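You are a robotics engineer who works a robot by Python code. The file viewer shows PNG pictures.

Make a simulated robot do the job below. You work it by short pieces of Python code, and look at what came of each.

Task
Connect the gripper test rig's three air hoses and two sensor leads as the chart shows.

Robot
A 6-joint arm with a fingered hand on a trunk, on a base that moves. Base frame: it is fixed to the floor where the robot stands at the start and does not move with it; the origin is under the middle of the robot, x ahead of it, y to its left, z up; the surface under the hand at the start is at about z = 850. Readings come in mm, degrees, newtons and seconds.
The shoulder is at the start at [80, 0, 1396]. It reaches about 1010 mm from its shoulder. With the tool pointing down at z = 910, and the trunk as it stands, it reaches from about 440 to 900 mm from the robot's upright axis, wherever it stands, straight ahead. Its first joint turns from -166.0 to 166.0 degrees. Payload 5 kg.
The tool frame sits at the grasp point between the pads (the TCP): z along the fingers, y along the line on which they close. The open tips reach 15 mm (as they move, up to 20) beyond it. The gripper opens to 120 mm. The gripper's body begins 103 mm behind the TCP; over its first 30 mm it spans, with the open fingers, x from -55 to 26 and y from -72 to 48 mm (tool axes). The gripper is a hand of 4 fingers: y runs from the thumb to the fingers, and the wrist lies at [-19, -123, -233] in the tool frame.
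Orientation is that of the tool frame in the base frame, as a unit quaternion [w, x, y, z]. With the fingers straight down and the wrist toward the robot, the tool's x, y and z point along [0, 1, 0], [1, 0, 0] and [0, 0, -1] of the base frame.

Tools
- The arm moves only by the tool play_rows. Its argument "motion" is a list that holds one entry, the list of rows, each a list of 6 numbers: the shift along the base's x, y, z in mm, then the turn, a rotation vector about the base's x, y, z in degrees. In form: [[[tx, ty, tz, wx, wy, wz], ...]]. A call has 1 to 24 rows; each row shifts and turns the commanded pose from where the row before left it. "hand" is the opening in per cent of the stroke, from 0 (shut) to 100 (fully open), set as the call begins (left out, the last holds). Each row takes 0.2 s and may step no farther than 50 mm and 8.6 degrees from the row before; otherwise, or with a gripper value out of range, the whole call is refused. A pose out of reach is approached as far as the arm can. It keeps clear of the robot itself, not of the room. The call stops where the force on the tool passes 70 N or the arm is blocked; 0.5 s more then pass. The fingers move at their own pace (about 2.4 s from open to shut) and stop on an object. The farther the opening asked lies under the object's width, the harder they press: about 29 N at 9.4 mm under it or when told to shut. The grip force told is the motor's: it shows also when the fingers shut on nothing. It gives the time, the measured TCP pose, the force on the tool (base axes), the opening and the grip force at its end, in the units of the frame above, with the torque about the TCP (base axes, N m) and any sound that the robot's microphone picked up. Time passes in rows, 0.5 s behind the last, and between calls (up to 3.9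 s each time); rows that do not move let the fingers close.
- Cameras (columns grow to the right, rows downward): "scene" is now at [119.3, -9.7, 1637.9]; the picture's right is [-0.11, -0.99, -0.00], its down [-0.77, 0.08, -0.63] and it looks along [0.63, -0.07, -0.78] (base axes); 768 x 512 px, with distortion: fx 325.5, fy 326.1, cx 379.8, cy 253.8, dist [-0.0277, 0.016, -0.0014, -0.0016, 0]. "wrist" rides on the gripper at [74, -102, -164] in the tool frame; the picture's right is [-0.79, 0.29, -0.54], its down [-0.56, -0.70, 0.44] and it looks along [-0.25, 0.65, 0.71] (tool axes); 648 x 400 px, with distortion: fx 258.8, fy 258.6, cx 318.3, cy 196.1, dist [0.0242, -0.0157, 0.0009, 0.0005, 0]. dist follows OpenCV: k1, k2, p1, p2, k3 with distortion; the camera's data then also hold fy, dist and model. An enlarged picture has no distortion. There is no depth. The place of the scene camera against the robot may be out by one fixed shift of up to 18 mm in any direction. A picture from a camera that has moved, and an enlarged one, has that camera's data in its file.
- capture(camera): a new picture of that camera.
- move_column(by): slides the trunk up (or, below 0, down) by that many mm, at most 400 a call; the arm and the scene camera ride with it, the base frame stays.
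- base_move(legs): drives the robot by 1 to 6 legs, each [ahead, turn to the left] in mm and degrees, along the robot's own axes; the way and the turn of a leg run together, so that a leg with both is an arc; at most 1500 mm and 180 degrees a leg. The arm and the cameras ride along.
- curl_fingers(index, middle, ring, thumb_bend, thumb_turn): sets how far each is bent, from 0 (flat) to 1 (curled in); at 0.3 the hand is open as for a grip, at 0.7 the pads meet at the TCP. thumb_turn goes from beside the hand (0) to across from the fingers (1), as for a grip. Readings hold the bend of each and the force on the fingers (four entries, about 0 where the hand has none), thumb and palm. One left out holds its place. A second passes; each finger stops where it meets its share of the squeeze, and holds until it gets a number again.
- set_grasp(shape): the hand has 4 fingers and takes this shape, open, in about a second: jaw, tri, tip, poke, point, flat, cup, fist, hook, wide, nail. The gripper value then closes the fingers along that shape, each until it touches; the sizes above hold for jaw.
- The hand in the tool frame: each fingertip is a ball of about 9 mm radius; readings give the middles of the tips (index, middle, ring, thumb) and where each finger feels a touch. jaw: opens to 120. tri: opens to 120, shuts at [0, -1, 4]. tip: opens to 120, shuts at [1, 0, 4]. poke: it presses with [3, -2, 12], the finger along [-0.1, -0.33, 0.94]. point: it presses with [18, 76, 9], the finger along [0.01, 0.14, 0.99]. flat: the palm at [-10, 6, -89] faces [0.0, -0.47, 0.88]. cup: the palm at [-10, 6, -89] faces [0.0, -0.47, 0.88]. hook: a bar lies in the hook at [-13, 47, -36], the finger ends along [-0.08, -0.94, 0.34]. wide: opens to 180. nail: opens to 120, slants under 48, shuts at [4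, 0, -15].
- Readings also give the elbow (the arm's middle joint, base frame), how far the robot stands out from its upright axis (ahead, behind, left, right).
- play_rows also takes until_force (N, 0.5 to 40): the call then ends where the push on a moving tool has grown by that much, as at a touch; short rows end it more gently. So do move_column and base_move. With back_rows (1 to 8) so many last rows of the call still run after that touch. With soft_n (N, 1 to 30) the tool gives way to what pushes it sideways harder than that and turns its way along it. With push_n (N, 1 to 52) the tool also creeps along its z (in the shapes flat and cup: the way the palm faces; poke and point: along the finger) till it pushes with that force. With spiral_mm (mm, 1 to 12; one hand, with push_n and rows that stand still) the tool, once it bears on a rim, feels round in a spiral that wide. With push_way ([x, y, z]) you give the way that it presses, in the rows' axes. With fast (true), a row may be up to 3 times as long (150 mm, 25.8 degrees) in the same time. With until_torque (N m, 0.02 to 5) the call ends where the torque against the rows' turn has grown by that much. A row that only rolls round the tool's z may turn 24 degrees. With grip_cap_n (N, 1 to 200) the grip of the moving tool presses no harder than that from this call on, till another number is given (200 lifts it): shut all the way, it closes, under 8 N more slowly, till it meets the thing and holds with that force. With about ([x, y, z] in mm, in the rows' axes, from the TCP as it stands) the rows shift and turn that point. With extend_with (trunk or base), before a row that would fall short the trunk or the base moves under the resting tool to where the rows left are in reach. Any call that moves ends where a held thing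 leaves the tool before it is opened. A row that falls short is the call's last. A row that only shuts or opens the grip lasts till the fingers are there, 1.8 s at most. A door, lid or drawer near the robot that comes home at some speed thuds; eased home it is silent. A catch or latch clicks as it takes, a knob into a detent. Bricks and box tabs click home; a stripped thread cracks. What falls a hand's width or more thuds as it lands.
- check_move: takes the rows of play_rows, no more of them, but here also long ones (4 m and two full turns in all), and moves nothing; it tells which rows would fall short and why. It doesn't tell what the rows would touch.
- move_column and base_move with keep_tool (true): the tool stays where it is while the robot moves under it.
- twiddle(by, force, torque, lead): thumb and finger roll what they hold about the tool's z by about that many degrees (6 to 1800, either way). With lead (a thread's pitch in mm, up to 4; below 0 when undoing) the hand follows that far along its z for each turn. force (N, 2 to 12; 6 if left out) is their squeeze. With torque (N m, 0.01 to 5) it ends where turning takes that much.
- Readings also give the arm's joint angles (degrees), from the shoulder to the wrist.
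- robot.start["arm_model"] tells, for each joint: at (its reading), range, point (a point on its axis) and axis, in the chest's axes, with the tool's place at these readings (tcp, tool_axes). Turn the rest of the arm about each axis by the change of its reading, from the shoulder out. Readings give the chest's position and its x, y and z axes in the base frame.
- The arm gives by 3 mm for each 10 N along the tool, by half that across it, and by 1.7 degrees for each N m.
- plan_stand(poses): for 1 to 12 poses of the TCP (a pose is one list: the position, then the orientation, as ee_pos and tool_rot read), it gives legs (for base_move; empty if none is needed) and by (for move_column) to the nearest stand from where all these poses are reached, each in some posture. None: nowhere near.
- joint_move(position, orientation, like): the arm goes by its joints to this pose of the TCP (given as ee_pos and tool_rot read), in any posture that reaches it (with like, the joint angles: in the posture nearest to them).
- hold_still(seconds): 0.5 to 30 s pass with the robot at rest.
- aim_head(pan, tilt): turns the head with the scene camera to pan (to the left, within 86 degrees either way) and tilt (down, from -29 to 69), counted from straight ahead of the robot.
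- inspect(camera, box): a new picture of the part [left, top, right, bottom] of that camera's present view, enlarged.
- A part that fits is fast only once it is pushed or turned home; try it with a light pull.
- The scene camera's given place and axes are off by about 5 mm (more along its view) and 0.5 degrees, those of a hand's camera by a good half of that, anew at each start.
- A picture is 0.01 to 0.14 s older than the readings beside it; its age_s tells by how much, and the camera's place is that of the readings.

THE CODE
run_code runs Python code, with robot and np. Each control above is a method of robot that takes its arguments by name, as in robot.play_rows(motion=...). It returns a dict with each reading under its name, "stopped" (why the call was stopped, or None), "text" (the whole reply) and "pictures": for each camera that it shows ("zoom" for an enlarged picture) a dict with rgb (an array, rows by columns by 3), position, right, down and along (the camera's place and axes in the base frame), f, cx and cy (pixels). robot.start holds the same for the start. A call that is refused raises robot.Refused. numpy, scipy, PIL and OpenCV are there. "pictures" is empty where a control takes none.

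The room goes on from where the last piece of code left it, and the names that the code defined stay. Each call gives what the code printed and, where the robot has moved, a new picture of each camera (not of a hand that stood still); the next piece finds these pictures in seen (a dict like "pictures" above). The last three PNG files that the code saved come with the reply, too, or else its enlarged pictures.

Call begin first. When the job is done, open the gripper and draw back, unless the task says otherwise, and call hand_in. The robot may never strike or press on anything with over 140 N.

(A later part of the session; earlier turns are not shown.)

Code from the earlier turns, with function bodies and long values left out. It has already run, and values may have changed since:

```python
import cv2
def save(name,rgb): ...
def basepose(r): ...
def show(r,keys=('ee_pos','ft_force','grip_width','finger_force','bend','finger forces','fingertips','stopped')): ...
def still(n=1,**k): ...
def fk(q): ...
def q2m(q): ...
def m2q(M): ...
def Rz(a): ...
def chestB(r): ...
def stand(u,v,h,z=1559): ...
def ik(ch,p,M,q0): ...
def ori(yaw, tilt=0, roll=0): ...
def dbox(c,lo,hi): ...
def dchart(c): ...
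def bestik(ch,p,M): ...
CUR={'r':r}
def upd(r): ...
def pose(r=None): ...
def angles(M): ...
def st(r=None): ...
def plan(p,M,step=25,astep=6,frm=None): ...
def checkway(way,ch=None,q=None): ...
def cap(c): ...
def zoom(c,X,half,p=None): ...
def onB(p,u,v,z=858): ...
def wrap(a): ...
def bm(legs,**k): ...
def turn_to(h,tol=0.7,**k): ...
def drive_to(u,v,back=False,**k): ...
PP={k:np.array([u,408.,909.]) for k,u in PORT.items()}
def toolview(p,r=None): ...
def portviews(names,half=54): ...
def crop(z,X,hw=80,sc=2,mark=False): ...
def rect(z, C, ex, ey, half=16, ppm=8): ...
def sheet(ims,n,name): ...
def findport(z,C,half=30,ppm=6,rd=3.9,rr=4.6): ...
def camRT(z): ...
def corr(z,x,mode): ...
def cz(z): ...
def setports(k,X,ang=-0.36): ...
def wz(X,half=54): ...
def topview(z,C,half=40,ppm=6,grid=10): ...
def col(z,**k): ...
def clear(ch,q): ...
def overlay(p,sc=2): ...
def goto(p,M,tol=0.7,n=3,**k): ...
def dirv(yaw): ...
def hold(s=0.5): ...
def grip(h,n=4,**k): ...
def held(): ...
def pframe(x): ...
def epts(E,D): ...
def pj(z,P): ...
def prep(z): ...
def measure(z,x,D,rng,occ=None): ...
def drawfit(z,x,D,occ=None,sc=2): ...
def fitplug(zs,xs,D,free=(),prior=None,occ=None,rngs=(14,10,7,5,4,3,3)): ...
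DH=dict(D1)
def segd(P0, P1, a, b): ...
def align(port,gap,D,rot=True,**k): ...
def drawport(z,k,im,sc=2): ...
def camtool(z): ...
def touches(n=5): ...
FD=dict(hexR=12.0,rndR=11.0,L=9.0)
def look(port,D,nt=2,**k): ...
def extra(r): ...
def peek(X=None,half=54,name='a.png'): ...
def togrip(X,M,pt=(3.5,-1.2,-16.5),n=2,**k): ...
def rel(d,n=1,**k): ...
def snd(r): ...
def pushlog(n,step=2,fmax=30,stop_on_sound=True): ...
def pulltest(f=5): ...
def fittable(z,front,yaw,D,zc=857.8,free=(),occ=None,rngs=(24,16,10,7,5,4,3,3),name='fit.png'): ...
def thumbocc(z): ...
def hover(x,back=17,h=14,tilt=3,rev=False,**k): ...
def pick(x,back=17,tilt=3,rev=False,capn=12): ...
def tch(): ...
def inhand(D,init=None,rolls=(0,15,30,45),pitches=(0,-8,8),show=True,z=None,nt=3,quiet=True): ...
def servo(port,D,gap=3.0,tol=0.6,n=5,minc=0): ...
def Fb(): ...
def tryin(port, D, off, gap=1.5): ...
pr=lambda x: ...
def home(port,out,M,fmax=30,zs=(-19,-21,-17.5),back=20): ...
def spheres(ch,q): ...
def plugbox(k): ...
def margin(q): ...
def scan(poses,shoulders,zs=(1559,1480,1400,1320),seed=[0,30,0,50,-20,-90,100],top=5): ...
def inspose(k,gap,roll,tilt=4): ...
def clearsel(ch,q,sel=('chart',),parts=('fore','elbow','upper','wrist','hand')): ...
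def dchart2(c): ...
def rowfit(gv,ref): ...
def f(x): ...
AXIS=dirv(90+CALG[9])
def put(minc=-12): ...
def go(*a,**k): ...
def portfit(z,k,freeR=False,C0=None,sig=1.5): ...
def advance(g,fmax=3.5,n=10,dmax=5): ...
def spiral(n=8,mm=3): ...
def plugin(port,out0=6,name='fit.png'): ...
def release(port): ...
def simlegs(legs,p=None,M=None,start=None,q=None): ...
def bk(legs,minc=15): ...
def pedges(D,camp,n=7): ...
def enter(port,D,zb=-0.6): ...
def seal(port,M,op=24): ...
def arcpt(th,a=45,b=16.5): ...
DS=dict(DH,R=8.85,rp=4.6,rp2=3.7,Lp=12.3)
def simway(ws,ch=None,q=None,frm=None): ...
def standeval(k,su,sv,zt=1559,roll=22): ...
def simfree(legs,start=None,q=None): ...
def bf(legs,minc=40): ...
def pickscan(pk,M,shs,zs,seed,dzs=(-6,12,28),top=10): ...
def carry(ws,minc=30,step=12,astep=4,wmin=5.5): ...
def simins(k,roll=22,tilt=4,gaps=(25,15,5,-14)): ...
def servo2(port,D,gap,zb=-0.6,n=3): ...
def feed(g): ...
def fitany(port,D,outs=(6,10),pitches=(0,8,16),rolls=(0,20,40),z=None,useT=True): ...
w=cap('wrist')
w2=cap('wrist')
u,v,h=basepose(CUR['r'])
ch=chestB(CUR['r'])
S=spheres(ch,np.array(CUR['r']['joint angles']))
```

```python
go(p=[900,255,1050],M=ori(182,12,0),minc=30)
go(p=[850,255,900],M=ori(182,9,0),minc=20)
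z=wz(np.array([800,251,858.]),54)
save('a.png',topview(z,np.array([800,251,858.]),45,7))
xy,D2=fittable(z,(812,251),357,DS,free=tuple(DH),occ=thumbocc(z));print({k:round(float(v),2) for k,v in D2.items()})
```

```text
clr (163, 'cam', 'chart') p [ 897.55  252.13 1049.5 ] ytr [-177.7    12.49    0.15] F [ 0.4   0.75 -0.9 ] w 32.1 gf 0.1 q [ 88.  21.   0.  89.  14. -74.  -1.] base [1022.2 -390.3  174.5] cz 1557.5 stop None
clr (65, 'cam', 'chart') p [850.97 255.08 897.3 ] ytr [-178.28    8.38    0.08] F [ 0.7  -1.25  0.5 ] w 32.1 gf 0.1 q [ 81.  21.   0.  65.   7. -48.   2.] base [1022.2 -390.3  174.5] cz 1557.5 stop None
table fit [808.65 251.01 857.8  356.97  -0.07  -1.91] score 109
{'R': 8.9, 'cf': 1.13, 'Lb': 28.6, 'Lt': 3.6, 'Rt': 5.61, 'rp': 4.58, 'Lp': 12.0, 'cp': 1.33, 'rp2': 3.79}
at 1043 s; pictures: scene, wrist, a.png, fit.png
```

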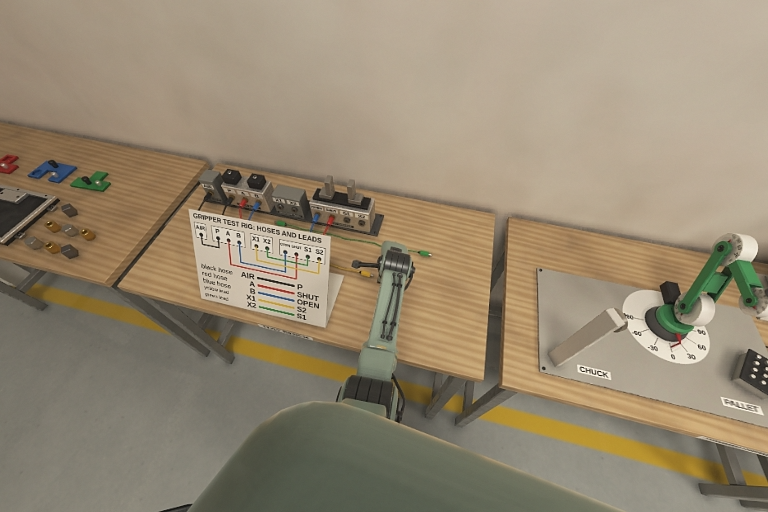

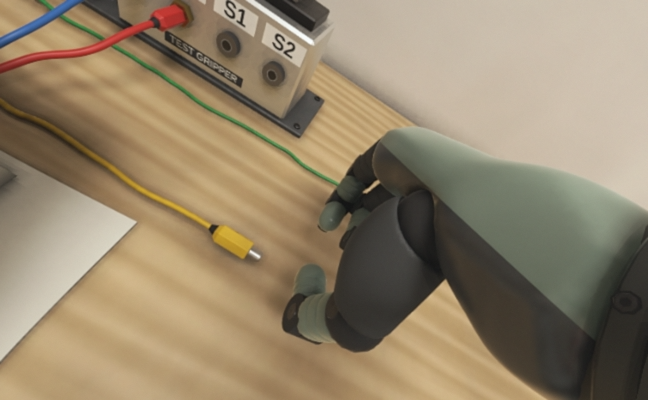

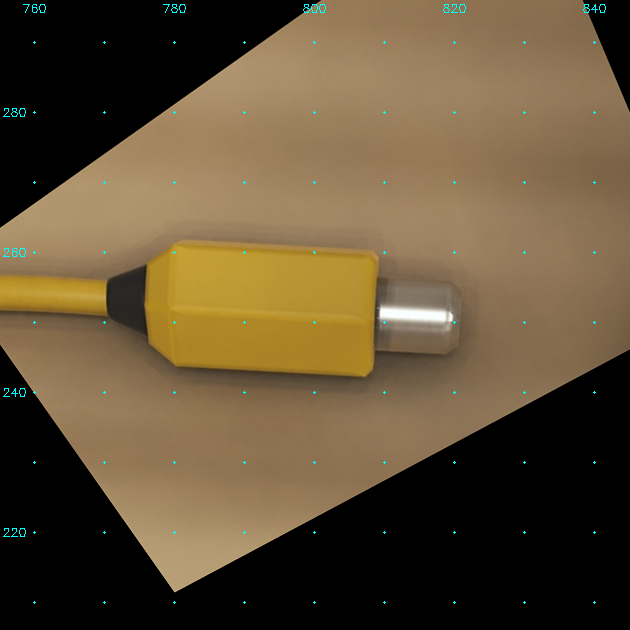

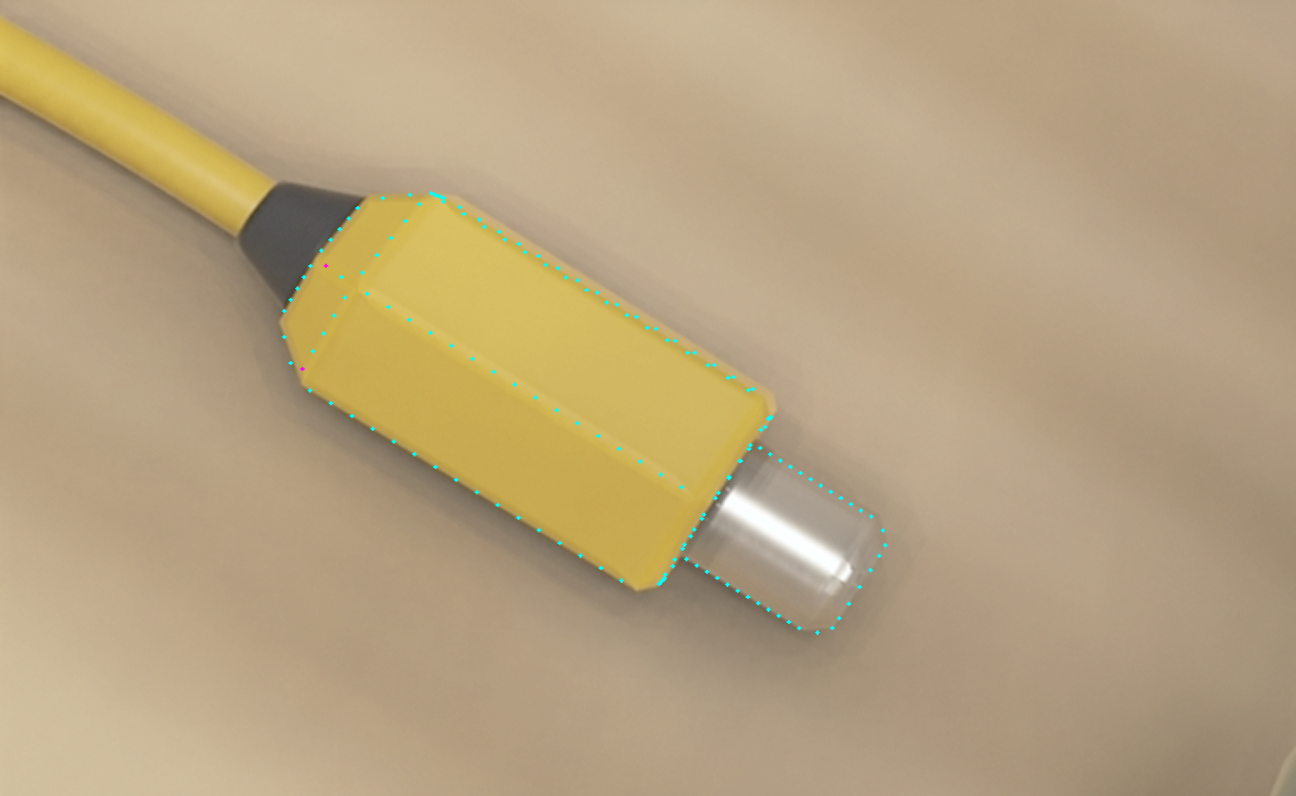

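```python
DS=dict(DH,R=8.8,rp=4.55,rp2=3.75,Lp=12.0,cp=1.33)
zs_=wz((PP['S1']+PP['S2'])/2,54)
for k in ('S1','S2'):
    C,Rr,uv=portfit(zs_,k,freeR=True);print(k,C-PP[k],Rr)
save('b.png',rect(zs_,(PP['S1']+PP['S2'])/2,[1,0,0],[0,0,1],48,8))
xq=xy.copy();xq[3]+=4
M=ori(xq[3]+180,11,0);p=np.r_[xq[:2],858]-13*dirv(xq[3])-M@np.array([3.5,-1,-15.5])
ch=chestB(CUR['r']);q,e=ik(ch,p,M,CUR['r']['joint angles']);print(clear(ch,q))
go(p=p+[15,0,25],M=M,minc=15)
pick(xq,back=13,tilt=11,rev=True,capn=12);peek()
```

```text
S1 [-0.33 -0.03  0.21] 11.853413688567809
S2 [ 3.13 -1.09 -3.23] 10.195788737518477
(20, 'cam', 'chart')
clr (31, 'cam', 'chart') p [813.52 253.53 867.8 ] ytr [-179.26   11.23   -0.27] F [ 0.23  1.26 -0.9 ] w 32.1 gf 0.0 q [ 77.  22.   0.  57.   8. -41.   6.] base [1022.2 -390.3  174.5] cz 1557.4 stop None
pinch err [0.63 0.93 0.5 ]
p [797.38 253.75 850.3 ] ytr [-179.17   11.27   -0.38] F [0.08 0.07 0.3 ] w 32.1 gf 0.1 q [ 76.  24.   0.  51.   6. -36.   8.] base [1022.2 -390.3  174.5] cz 1557.4 stop None
clr (21, 'cam', 'chart') p [797.46 253.96 843.  ] ytr [-179.18   11.31   -0.49] F [-0.47  0.39  1.7 ] w 31.5 gf 0.0 q [ 76.  24.   0.  50.   7. -35.   8.] base [1022.2 -390.3  174.5] cz 1556.7 stop stopped in row 7: the force on the tool changed by as much as was asked; the commanded pose now lies on the row's line, as far along as the tool got
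[0.0, 0.1, 0.0, 0.0, 1.8, 0.0] [None, None, None, [-2.5, -20.4, -7.9]]
w 13.5 gf 5.4 ff [4.6, 0.0, 0.1, 0.0, 6.0, 0.0] tips [[5.3, 14.2, -14.9], [-10.6, -3.9, -67.0], [3.6, -18.8, -17.6]] F [-0.1  -0.49  3.6 ] None
w 12.2 gf 12.7 ff [9.6, 0.0, 0.0, 0.0, 11.4, 0.0] tips [[6.5, 13.0, -15.2], [-11.2, -3.1, -68.8], [3.0, -18.3, -16.8]] F [ 0.04 -0.5   3.4 ] None
[[5.6, 7.0, -14.2], None, None, [2.3, -10.6, -13.0]]
p [795.17 254.6  844.4 ] ytr [-179.17   11.16   -0.42] F [ 0.04 -0.5   3.4 ] w 12.2 gf 12.7 q [ 75.  24.   0.  49.   7. -35.   8.] base [1022.2 -390.3  174.5] cz 1556.8 stop None
clr (17, 'cam', 'chart') p [795.26 252.83 856.8 ] ytr [-179.17   11.16   -0.42] F [ 0.45  0.4  -0.9 ] w 10.1 gf 12.0 q [ 75.  23.   0.  54.   6. -38.   9.] base [1022.2 -390.3  174.5] cz 1557.0 stop None
[9.2, 0.1, 0.0, 0.0, 8.3, 0.0] [[6.0, 6.1, -13.8], None, None, [2.2, -11.9, -13.1]]
at 1055 s; pictures: scene, wrist, b.png, a.png
```

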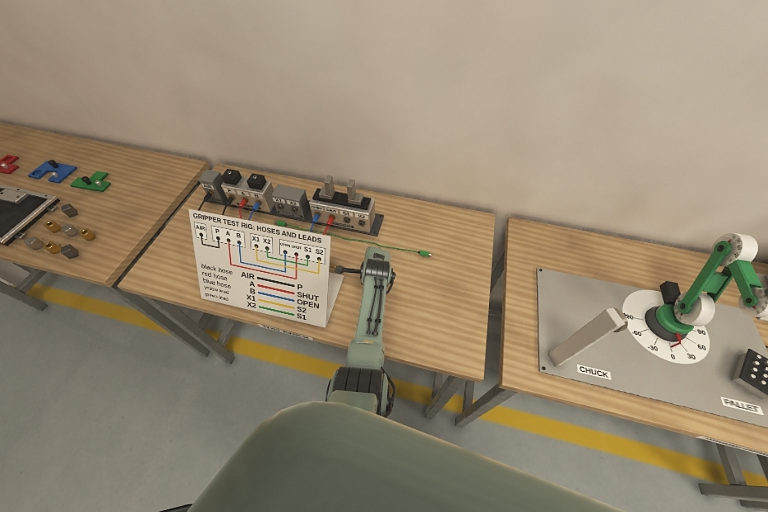

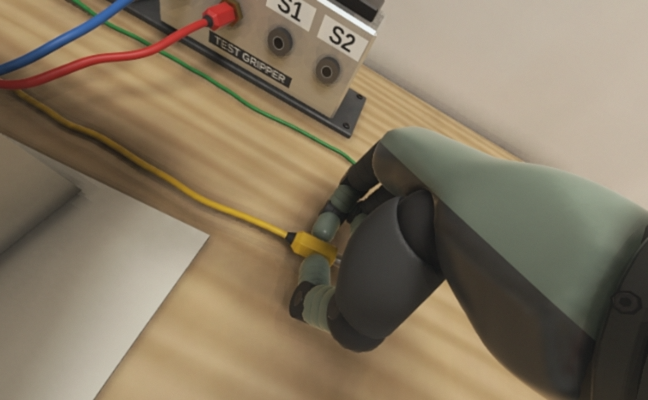

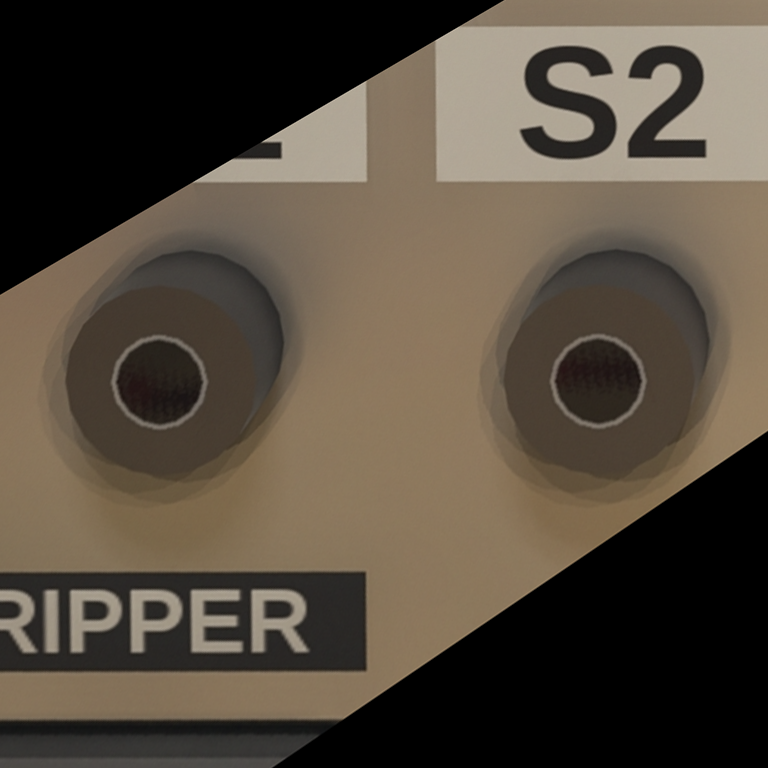

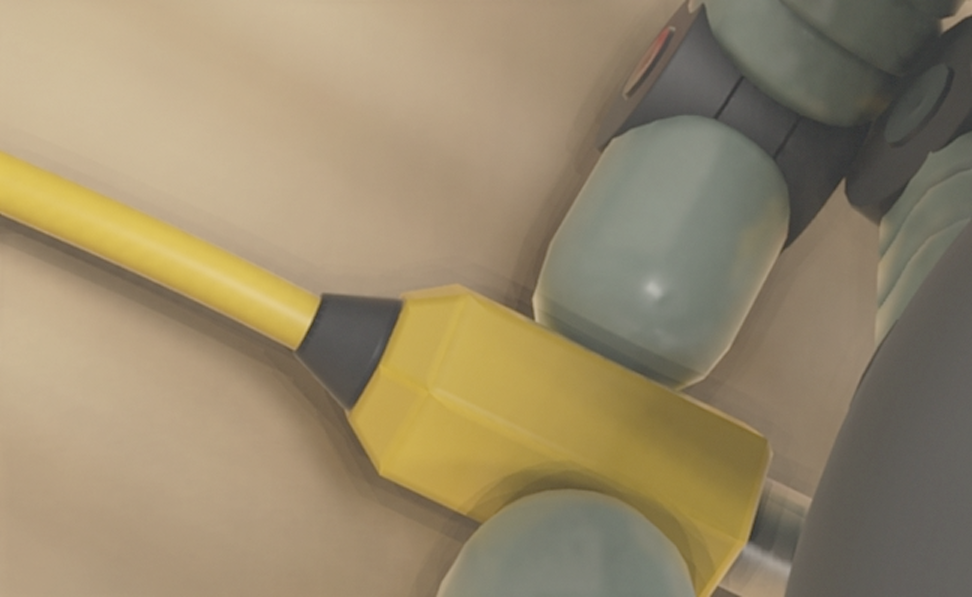

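```python
FD['rndR']=11.85
def drag(p,a,f=4,minc=10):
    r=go(p=p,M=ori(*a),step=10,astep=4,minc=minc,until_force=f);tch()
    if r['stopped']: raise RuntimeError('force stop')
drag([880,275,862],(182,11,0))
drag([990,290,865],(184,11,0))
w=cap('wrist');save('b.png',cv2.resize(w['rgb'],None,fx=2,fy=2,interpolation=cv2.INTER_CUBIC))
peek(np.array([420,290,860.]),60,'a.png')
```

```text
clr (27, 'cam', 'chart') p [880.03 273.35 862.7 ] ytr [-177.78   11.18    0.06] F [-0.08  0.86 -1.  ] w 10.2 gf 11.3 q [ 85.  26.   0.  50.  17. -40.  -9.] base [1022.2 -390.3  174.5] cz 1557.0 stop None
   w 10.2 [9.4, 0.0, 0.0, 0.0, 8.5, 0.1] [[5.3, 5.5, -13.2], None, None, [2.5, -10.9, -13.9]]
clr (49, 'tip', 'table') p [989.92 290.07 864.3 ] ytr [-176.18   10.67   -0.02] F [-0.08  0.86 -0.9 ] w 10.2 gf 12.1 q [ 96.  33.   0.  38.  29. -40. -29.] base [1022.2 -390.3  174.5] cz 1557.0 stop None
   w 10.2 [9.2, 0.0, 0.0, 0.1, 8.3, 0.0] [[4.8, 7.0, -11.7], None, None, [3.5, -11.0, -13.8]]
at 1065 s; pictures: scene, wrist, b.png, a.png
```

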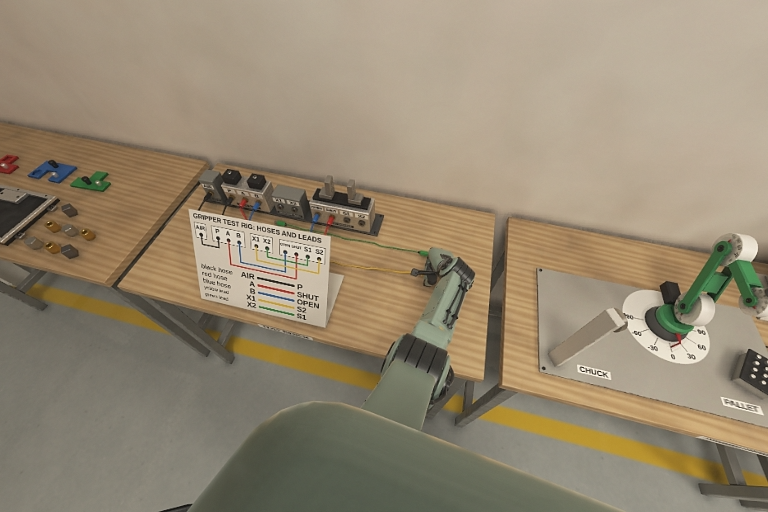

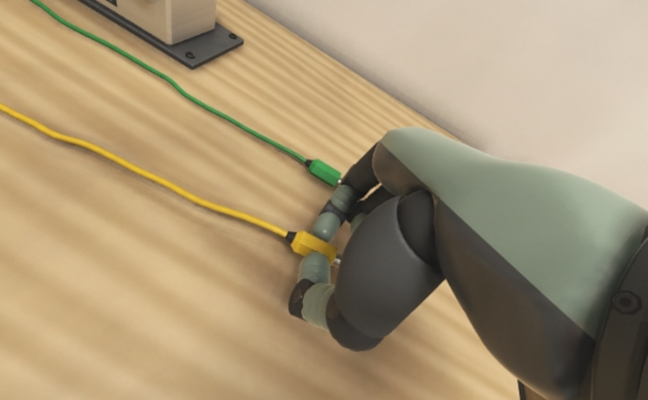

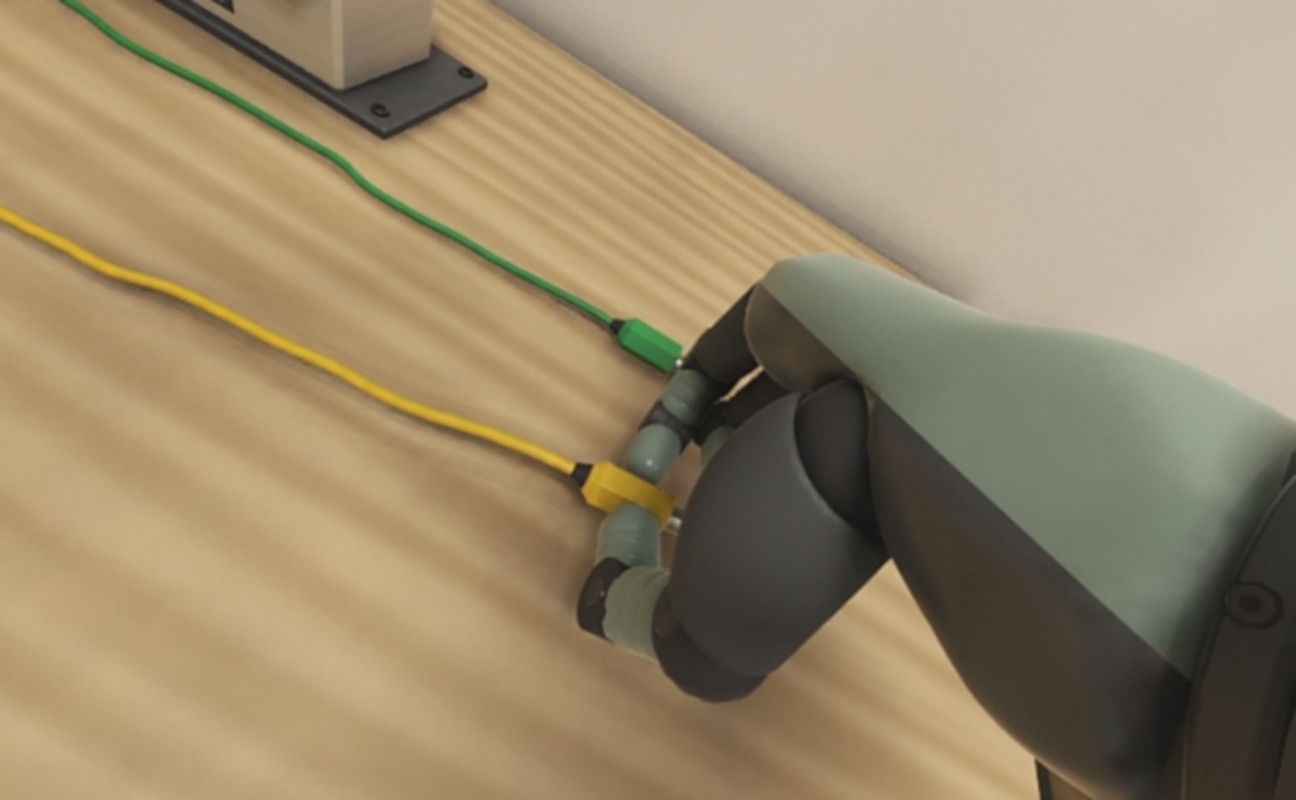

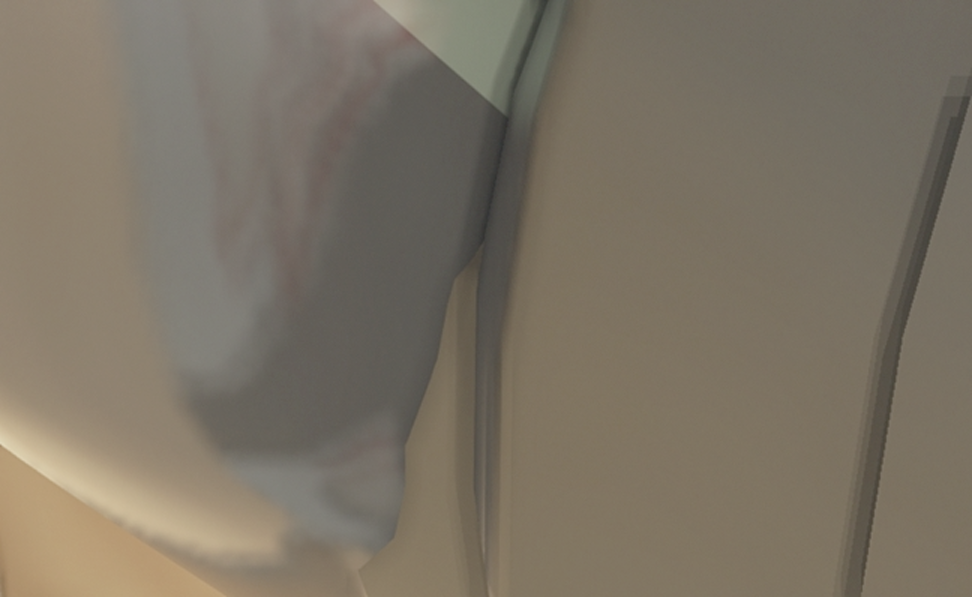

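```python
col(1450,keep_tool=True)
drag([1090,290,868],(185,6,0))
drag([1170,285,875],(190,2,0))
drag([1180,280,900],(215,-5,0))
w=cap('wrist');save('b.png',cv2.resize(w['rgb'],None,fx=2,fy=2,interpolation=cv2.INTER_CUBIC))
```

```text
p [990.72 290.37 865.  ] ytr [-176.18   10.67   -0.02] F [ 0.7  -0.19 -0.2 ] w 10.0 gf 11.9 q [ 96.  28.   0.  66.  21. -61. -17.] base [1022.2 -390.3  174.5] cz 1449.8 stop None
clr (52, 'tip', 'table') p [1091.33  290.07  867.4 ] ytr [-175.07    6.27    0.37] F [-0.16 -0.27  0.4 ] w 9.9 gf 11.7 q [105.  32.   0.  60.  22. -61. -28.] base [1022.2 -390.3  174.5] cz 1449.9 stop None
   w 9.9 [9.1, 0.1, 0.1, 0.0, 8.6, 0.0] [[4.4, 5.6, -12.9], None, None, [2.1, -10.4, -13.2]]
clr (35, 'wrist', 'nbR') p [1169.63  283.52  875.4 ] ytr [-169.77    1.73   -0.23] F [0.  0.  0.7] w 10.2 gf 11.7 q [111.  36.   0.  54.  26. -62. -43.] base [1022.2 -390.3  174.5] cz 1449.9 stop None
   w 10.2 [9.5, 0.0, 0.1, 0.1, 9.4, 0.0] [[4.7, 6.3, -14.5], None, None, [1.7, -11.1, -14.1]]
Traceback (most recent call last):
  File "code154", line 4, in <module>
    drag([1180,280,900],(215,-5,0))
    ~~~~^^^^^^^^^^^^^^^^^^^^^^^^^^^
  File "code153", line 3, in drag
    r=go(p=p,M=ori(*a),step=10,astep=4,minc=minc,until_force=f);tch()
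  File "code77", line 5, in go
    r=_go(*a,**k)
  File "code14", line 48, in go
    if w[0]<minc or e>1.5 or j>40: raise RuntimeError(f'not moved: clearance {w} ikerr {e} jump {j} q {q.round()}')
                                   ^^^^^^^^^^^^^^^^^^^^^^^^^^^^^^^^^^^^^^^^^^^^^^^^^^^^^^^^^^^^^^^^^^^^^^^^^^^^^^^^
RuntimeError: not moved: clearance (5, 'wrist', 'nbR') ikerr 0.0 jump 4 q [113.  41.   0.  49.  32. -71. -71.]
at 1075 s; pictures: scene, wrist
```

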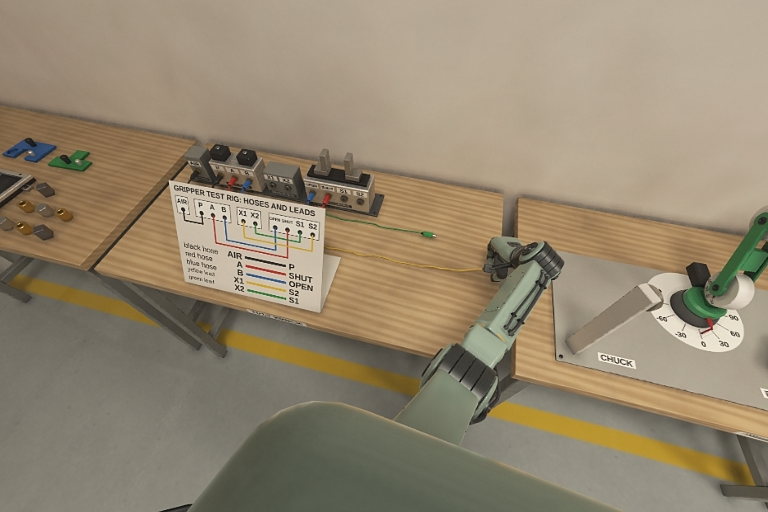

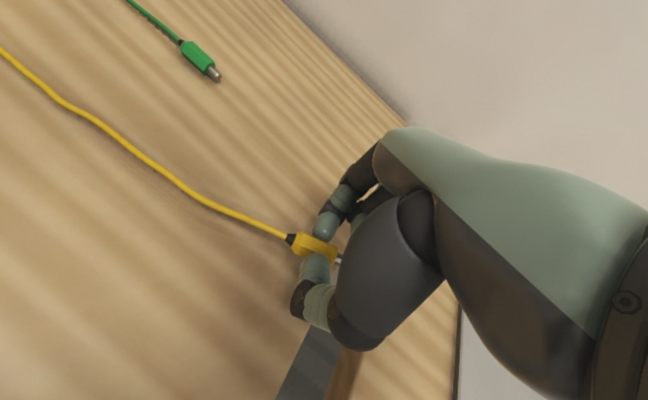

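```python
drag([1180,290,960],(185,-12,0))
col(1559)
W=[([1190,290,1180],(185,-32,0)),([1195,285,1300],(185,-48,0))]
simway(W)
for p,a in W: drag(p,a,minc=25)
s=zoom('scene',np.array([880,280,858.]),90);save('a.png',s['rgb'])
```

```text
clr (42, 'wrist', 'nbR') p [1178.52  290.37  959.8 ] ytr [-175.02  -11.88    0.1 ] F [-0.09 -0.35 -0.2 ] w 10.3 gf 12.1 q [106.  32.   0.  75.   8. -70. -31.] base [1022.2 -390.3  174.5] cz 1449.9 stop None
   w 10.3 [8.8, 0.0, 0.0, 0.1, 8.5, 0.0] [[4.9, 5.8, -14.2], None, None, [3.9, -11.7, -13.9]]
p [1179.89  290.78 1069.5 ] ytr [-174.88  -11.87    0.12] F [ 0.21 -0.08 -0.4 ] w 10.0 gf 12.7 q [106.  33.   0.  75.   8. -70. -31.] base [1022.2 -390.3  174.5] cz 1557.8 stop None
[1190, 290, 1180] (185, -32, 0) (105, 'wrist', 'nbR') 0.0 4 [100.  33.   0.  90. -11. -77. -34.] hose 685
[1195, 285, 1300] (185, -48, 0) (124, 'finger', 'nbR') 0.0 3 [ 95.  37.   0.  99. -24. -82. -42.] hose 745
clr (95, 'wrist', 'nbR') p [1188.91  289.89 1180.6 ] ytr [-174.85  -32.15   -0.22] F [-0.97 -0.72  0.5 ] w 10.4 gf 12.1 q [100.  32.   0.  90. -11. -76. -34.] base [1022.2 -390.3  174.5] cz 1557.8 stop None
   w 10.4 [9.2, 0.0, 0.0, 0.0, 8.6, 0.0] [[5.2, 6.5, -14.3], None, None, [2.8, -9.7, -14.6]]
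clr (124, 'finger', 'nbR') p [1195.47  283.15 1297.  ] ytr [-175.27  -47.92    0.26] F [-0.35  0.09 -0.1 ] w 10.2 gf 11.9 q [ 95.  36.   0.  99. -24. -83. -42.] base [1022.2 -390.3  174.5] cz 1557.8 stop None
   w 10.2 [8.9, 0.1, 0.1, 0.1, 8.5, 0.0] [[5.3, 6.6, -13.1], None, None, [3.2, -10.6, -14.7]]
at 1093 s; pictures: scene, wrist, a.png
```

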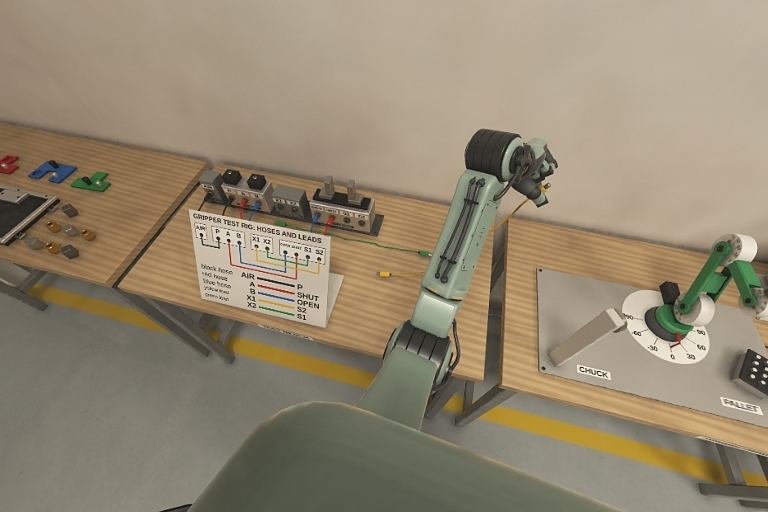

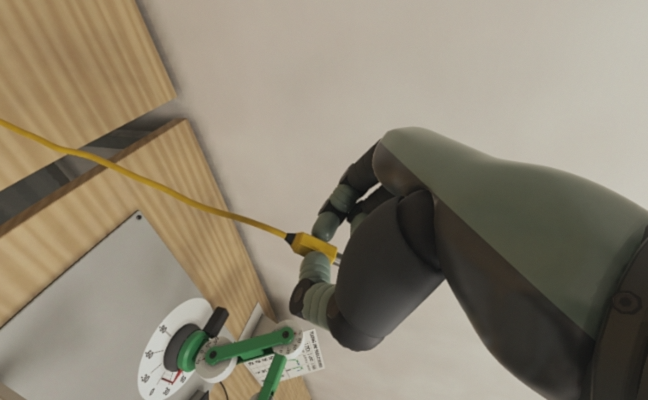

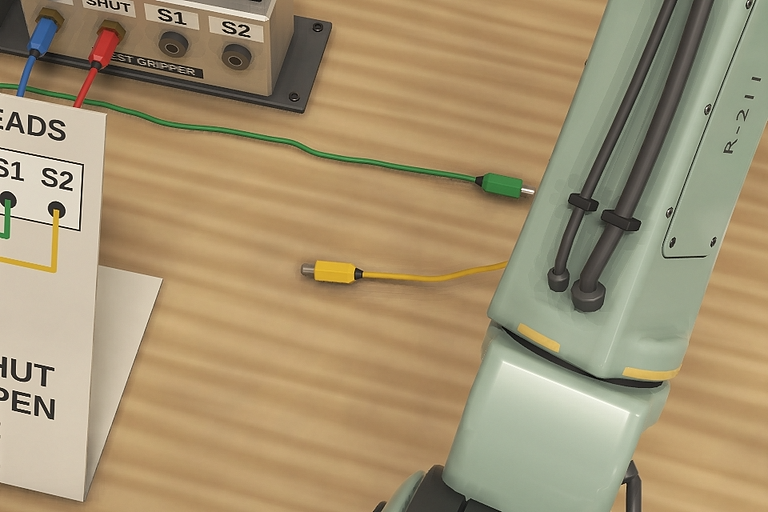

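```python
W=[([1185,250,1180],(170,-38,0)),([1165,190,1060],(140,-22,5)),([1125,120,955],(105,-6,5)),([1070,85,880],(80,8,0)),([1070,85,845],(80,10,0))]
simway(W);
```

```text
[1185, 250, 1180] (170, -38, 0) (127, 'finger', 'nbR') 0.0 4 [ 95.  29.   0.  94. -30. -81. -20.] hose 686
[1165, 190, 1060] (140, -22, 5) (117, 'palm', 'nbR') 0.0 6 [ 95.  26.   0.  85. -32. -89.  15.] hose 645
[1125, 120, 955] (105, -6, 5) (118, 'palm', 'nbR') 0.0 6 [ 94.  15.   0.  85. -31. -91.  60.] hose 617
[1070, 85, 880] (80, 8, 0) (67, 'tip', 'table') 0.0 9 [ 84.   8.   0.  79. -38. -88. 105.] hose 584
[1070, 85, 845] (80, 10, 0) (32, 'tip', 'table') 0.0 3 [ 84.   8.   0.  73. -39. -82. 110.] hose 587
at 1093 s; pictures: none, as the robot has not moved
```

```python
carry(W[:4],minc=25,step=14,astep=5,wmin=4.5);peek()
```

```text
clr (127, 'finger', 'nbR') p [1183.21  251.15 1181.1 ] ytr [170.16 -37.91  -0.26] F [-0.59  0.68  0.  ] w 10.1 gf 12.1 q [ 94.  30.   0.  94. -30. -81. -20.] base [1022.2 -390.3  174.5] cz 1557.8 stop None
   w 10.1 [8.7, 0.0, 0.0, 0.0, 8.6, 0.1] [[4.7, 7.6, -12.5], None, None, [2.8, -11.0, -13.6]]
clr (117, 'palm', 'nbR') p [1167.07  190.5  1061.2 ] ytr [139.82 -22.05   4.99] F [0.3  0.26 0.4 ] w 8.1 gf 12.0 q [ 95.  26.   0.  85. -31. -89.  16.] base [1022.2 -390.3  174.5] cz 1557.8 stop None
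   w 8.1 [9.2, 0.0, 0.0, 0.0, 9.7, 0.0] [[4.3, 5.6, -12.3], None, None, [3.6, -9.9, -14.3]]
clr (116, 'palm', 'nbR') p [1123.1   120.64  953.  ] ytr [105.07  -5.97   4.94] F [-0.02 -1.35  0.1 ] w 7.5 gf 12.5 q [ 94.  15.   0.  85. -31. -90.  60.] base [1022.2 -390.3  174.5] cz 1557.8 stop None
   w 7.5 [11.1, 0.0, 0.0, 0.0, 10.4, 0.0] [[2.7, 5.2, -10.1], None, None, [4.7, -10.0, -11.0]]
clr (65, 'tip', 'table') p [1069.55   83.73  882.8 ] ytr [80.08  7.94  0.11] F [ 0.08  0.07 -0.1 ] w 7.5 gf 12.0 q [ 84.   8.   0.  80. -38. -88. 104.] base [1022.2 -390.3  174.5] cz 1557.8 stop None
   w 7.5 [11.3, 0.0, 0.1, 0.0, 10.4, 0.0] [[2.9, 4.9, -9.8], None, None, [4.6, -10.4, -11.0]]
at 1102 s; pictures: scene, wrist, a.png
```

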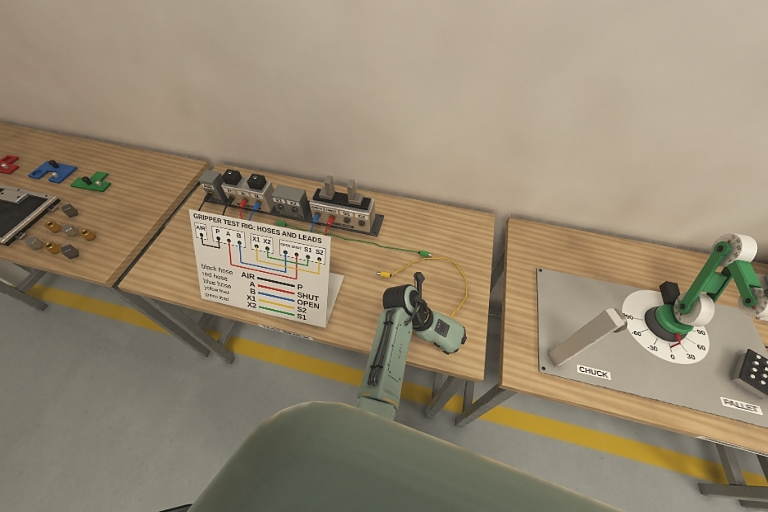

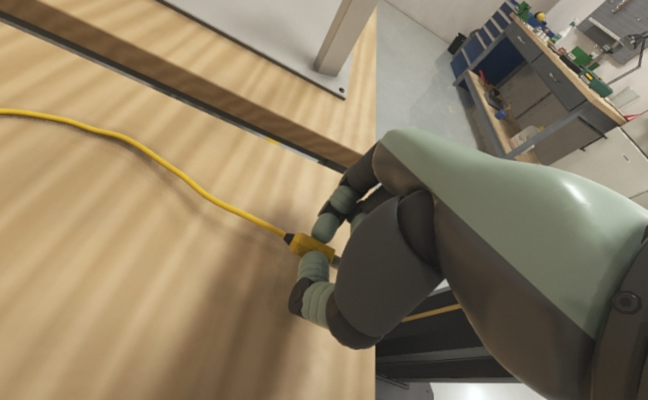

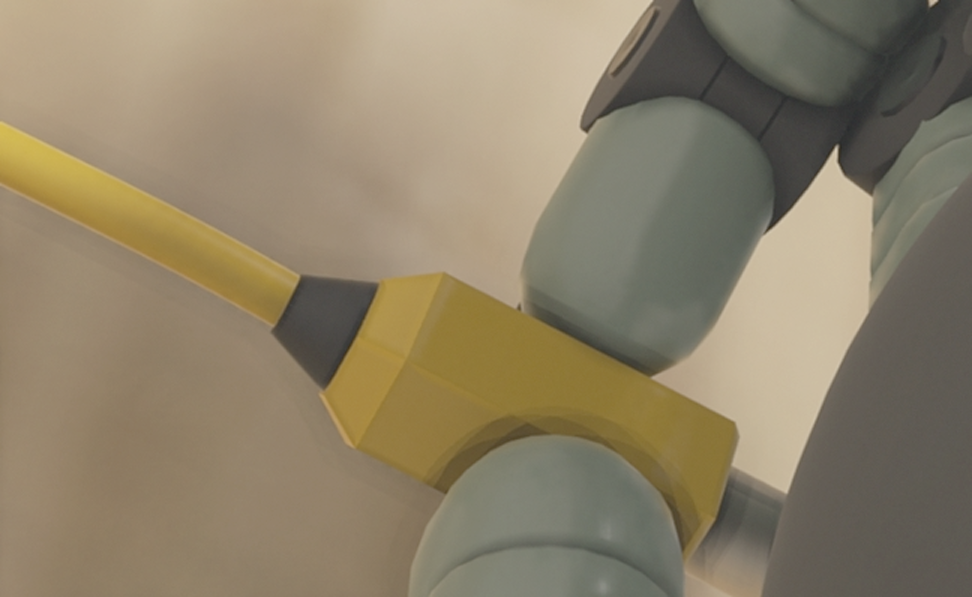

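```python
go(p=[1065,115,866],M=ori(85,10,0),minc=10,step=8)
put();
go(p=[1000,200,1020],M=ori(130,10,5),minc=20)
go(p=[900,285,920],M=ori(180,5,0),minc=20)
z=wz(np.array([860,280,858.]),54)
save('a.png',topview(z,np.array([860,280,858.]),50,7))
s=zoom('scene',np.array([1030,230,858.]),90);save('b.png',s['rgb'])
```

```text
clr (51, 'tip', 'table') p [1067.55  116.54  865.3 ] ytr [84.54  9.95 -0.13] F [ 0.32 -0.52  0.4 ] w 7.5 gf 11.9 q [ 84.  11.   0.  73. -38. -81. 105.] base [1022.2 -390.3  174.5] cz 1557.8 stop None
clr (21, 'tip', 'table') p [1064.63  115.31  848.  ] ytr [84.55 10.14  0.04] F [0.53 0.46 0.6 ] w 8.0 gf 11.9 q [ 84.  11.   0.  69. -39. -78. 107.] base [1022.2 -390.3  174.5] cz 1557.8 stop stopped in row 11: the force on the tool changed by as much as was asked; the commanded pose now lies on the row's line, as far along as the tool got
w 30.8 gf 0.0 ff [0.0, 0.0, 0.1, 0.0, 0.1, 0.0] tips [[3.5, 25.0, -14.0], [-10.9, -3.9, -56.3], [3.3, -25.8, -16.3]] F [ 0.2  -0.23 -0.2 ] None
clr (42, 'tip', 'table') p [1066.07  114.58  892.  ] ytr [84.54  9.99 -0.02] F [ 0.97 -0.35 -0.3 ] w 30.8 gf 0.0 q [ 84.  10.   0.  79. -38. -85. 102.] base [1022.2 -390.3  174.5] cz 1557.8 stop None
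clr (93, 'tip', 'table') p [1000.99  201.67 1020.8 ] ytr [130.19   9.86   5.29] F [-0.    1.06 -0.4 ] w 30.9 gf 0.1 q [ 86.  14.   0.  96. -18. -82.  50.] base [1022.2 -390.3  174.5] cz 1557.8 stop None
clr (100, 'cam', 'chart') p [897.   283.41 921.5 ] ytr [179.93   5.19  -0.13] F [ 0.71 -0.05  0.1 ] w 30.9 gf 0.0 q [ 84.  24.   0.  64.   5. -51.   1.] base [1022.2 -390.3  174.5] cz 1557.8 stop None
at 1115 s; pictures: scene, wrist, a.png, b.png
```

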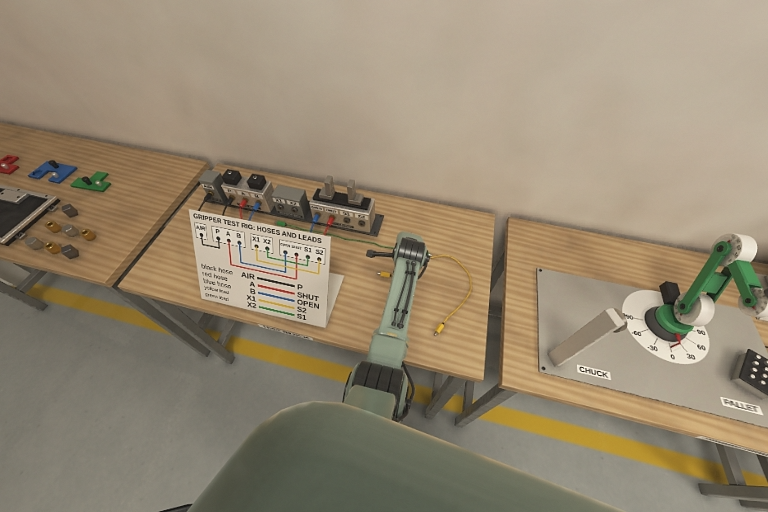

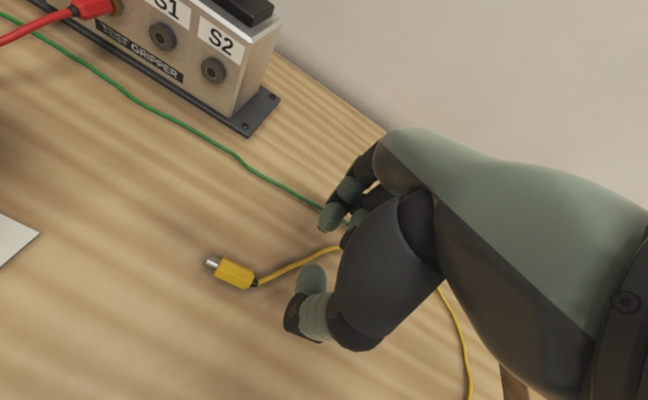

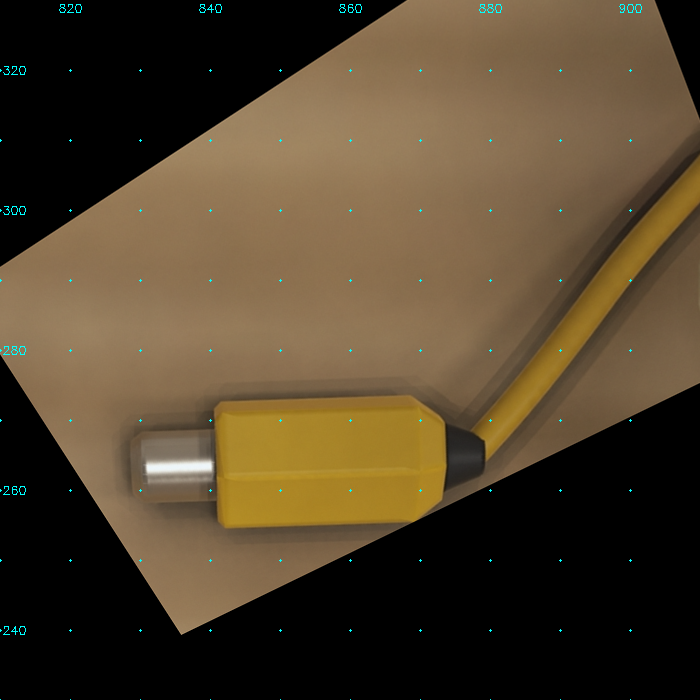

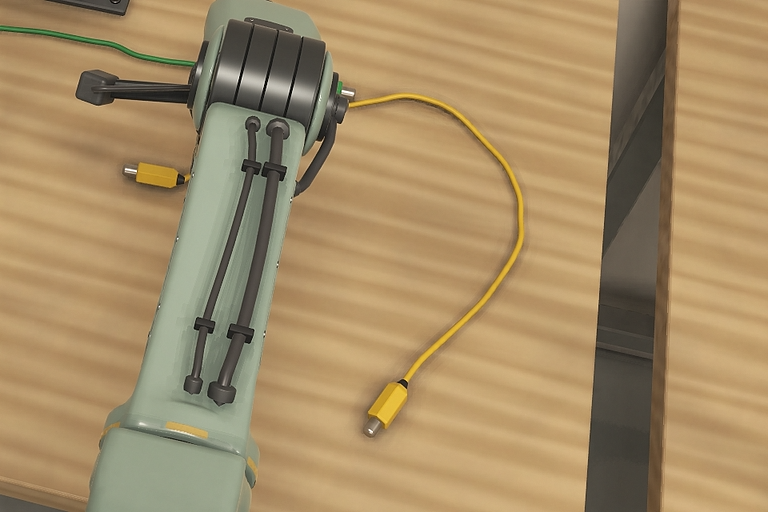

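```python
xy,_=fittable(z,(841,264),182,DS,occ=thumbocc(z),name=None)
hover(xy,back=18,h=22,tilt=4,n=1)
z=wz(np.r_[xy[:2],858]-10*dirv(xy[3]),54)
xy2,_=fittable(z,xy[:2],xy[3],DS,occ=thumbocc(z),name='a.png')
assert np.linalg.norm(xy2[:2]-xy[:2])<5
pick(xy2,back=18,tilt=4,capn=12)
x=inhand(DS,quiet=False)
```

```text
table fit [840.82 263.68 857.77 181.74   0.03  -4.92] score 89
pinch err [ 0.19 -1.17  0.33]
p [862.58 266.71 864.7 ] ytr [-178.31    3.62    0.08] F [-0.08  1.    1.  ] w 30.9 gf 0.1 q [ 80.  24.   0.  54.   2. -41.   4.] base [1022.2 -390.3  174.5] cz 1557.8 stop None
table fit [840.78 264.   857.95 181.78  -0.16   0.27] score 75
pinch err [-1.11 -1.17  0.05]
p [859.58 266.34 849.7 ] ytr [-177.83    4.13    0.37] F [0.58 0.24 0.4 ] w 30.9 gf 0.1 q [ 80.  25.   0.  50.   3. -38.   2.] base [1022.2 -390.3  174.5] cz 1557.8 stop None
clr (21, 'tip', 'table') p [860.15 266.3  844.1 ] ytr [-177.84    4.2     0.15] F [0.42 1.03 0.7 ] w 31.4 gf 0.1 q [ 80.  26.   0.  48.   3. -36.   2.] base [1022.2 -390.3  174.5] cz 1557.8 stop stopped in row 7: the force on the tool changed by as much as was asked; the commanded pose now lies on the row's line, as far along as the tool got
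[0.4, 0.0, 0.0, 0.0, 0.2, 0.0] [[8.1, 19.6, -5.8], None, None, None]
w 12.9 gf 5.0 ff [5.7, 0.1, 0.1, 0.0, 4.8, 0.0] tips [[4.8, 14.0, -14.6], [-10.9, -4.4, -65.5], [2.9, -18.4, -17.0]] F [-0.44  0.81  2.7 ] None
w 12.3 gf 12.1 ff [11.4, 0.0, 0.1, 0.0, 10.2, 0.1] tips [[4.9, 12.0, -14.0], [-11.1, -2.2, -69.5], [2.9, -18.4, -17.0]] F [-0.07  0.08  3.  ] None
[[4.7, 6.5, -14.3], None, None, [3.4, -11.3, -14.0]]
p [858.94 266.17 843.9 ] ytr [-177.95    4.09    0.12] F [-0.07  0.08  3.  ] w 12.3 gf 12.1 q [ 80.  26.   0.  47.   3. -36.   2.] base [1022.2 -390.3  174.5] cz 1557.8 stop None
clr (33, 'tip', 'table') p [858.42 266.91 858.  ] ytr [-177.95    4.09    0.12] F [-0.09 -0.35 -0.5 ] w 10.9 gf 11.7 q [ 80.  25.   0.  52.   2. -40.   3.] base [1022.2 -390.3  174.5] cz 1557.8 stop None
[9.9, 0.0, 0.0, 0.1, 8.9, 0.1] [[5.5, 7.3, -14.6], None, None, [3.2, -10.9, -13.2]]
  score 70 [ 841.34  260.6   871.73 -174.69   -1.     51.89] tool [ 19.7   -3.55 -12.33] touchmid [  3.95  -2.03 -13.98] prior [ 1.5  -0.25 -2.2 ]
  score 69 [ 841.32  260.56  871.8  -174.54   -1.01   -7.08] tool [ 19.72  -3.59 -12.4 ] touchmid [  3.95  -2.03 -13.98] prior [ 1.49 -0.18 -2.3 ]
  score 68 [ 841.32  260.56  871.79 -174.54   -1.06   52.71] tool [ 19.72  -3.59 -12.39] touchmid [  3.95  -2.03 -13.98] prior [ 1.49 -0.17 -2.3 ]
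at 1129 s; pictures: scene, wrist, a.png, fit.png
```

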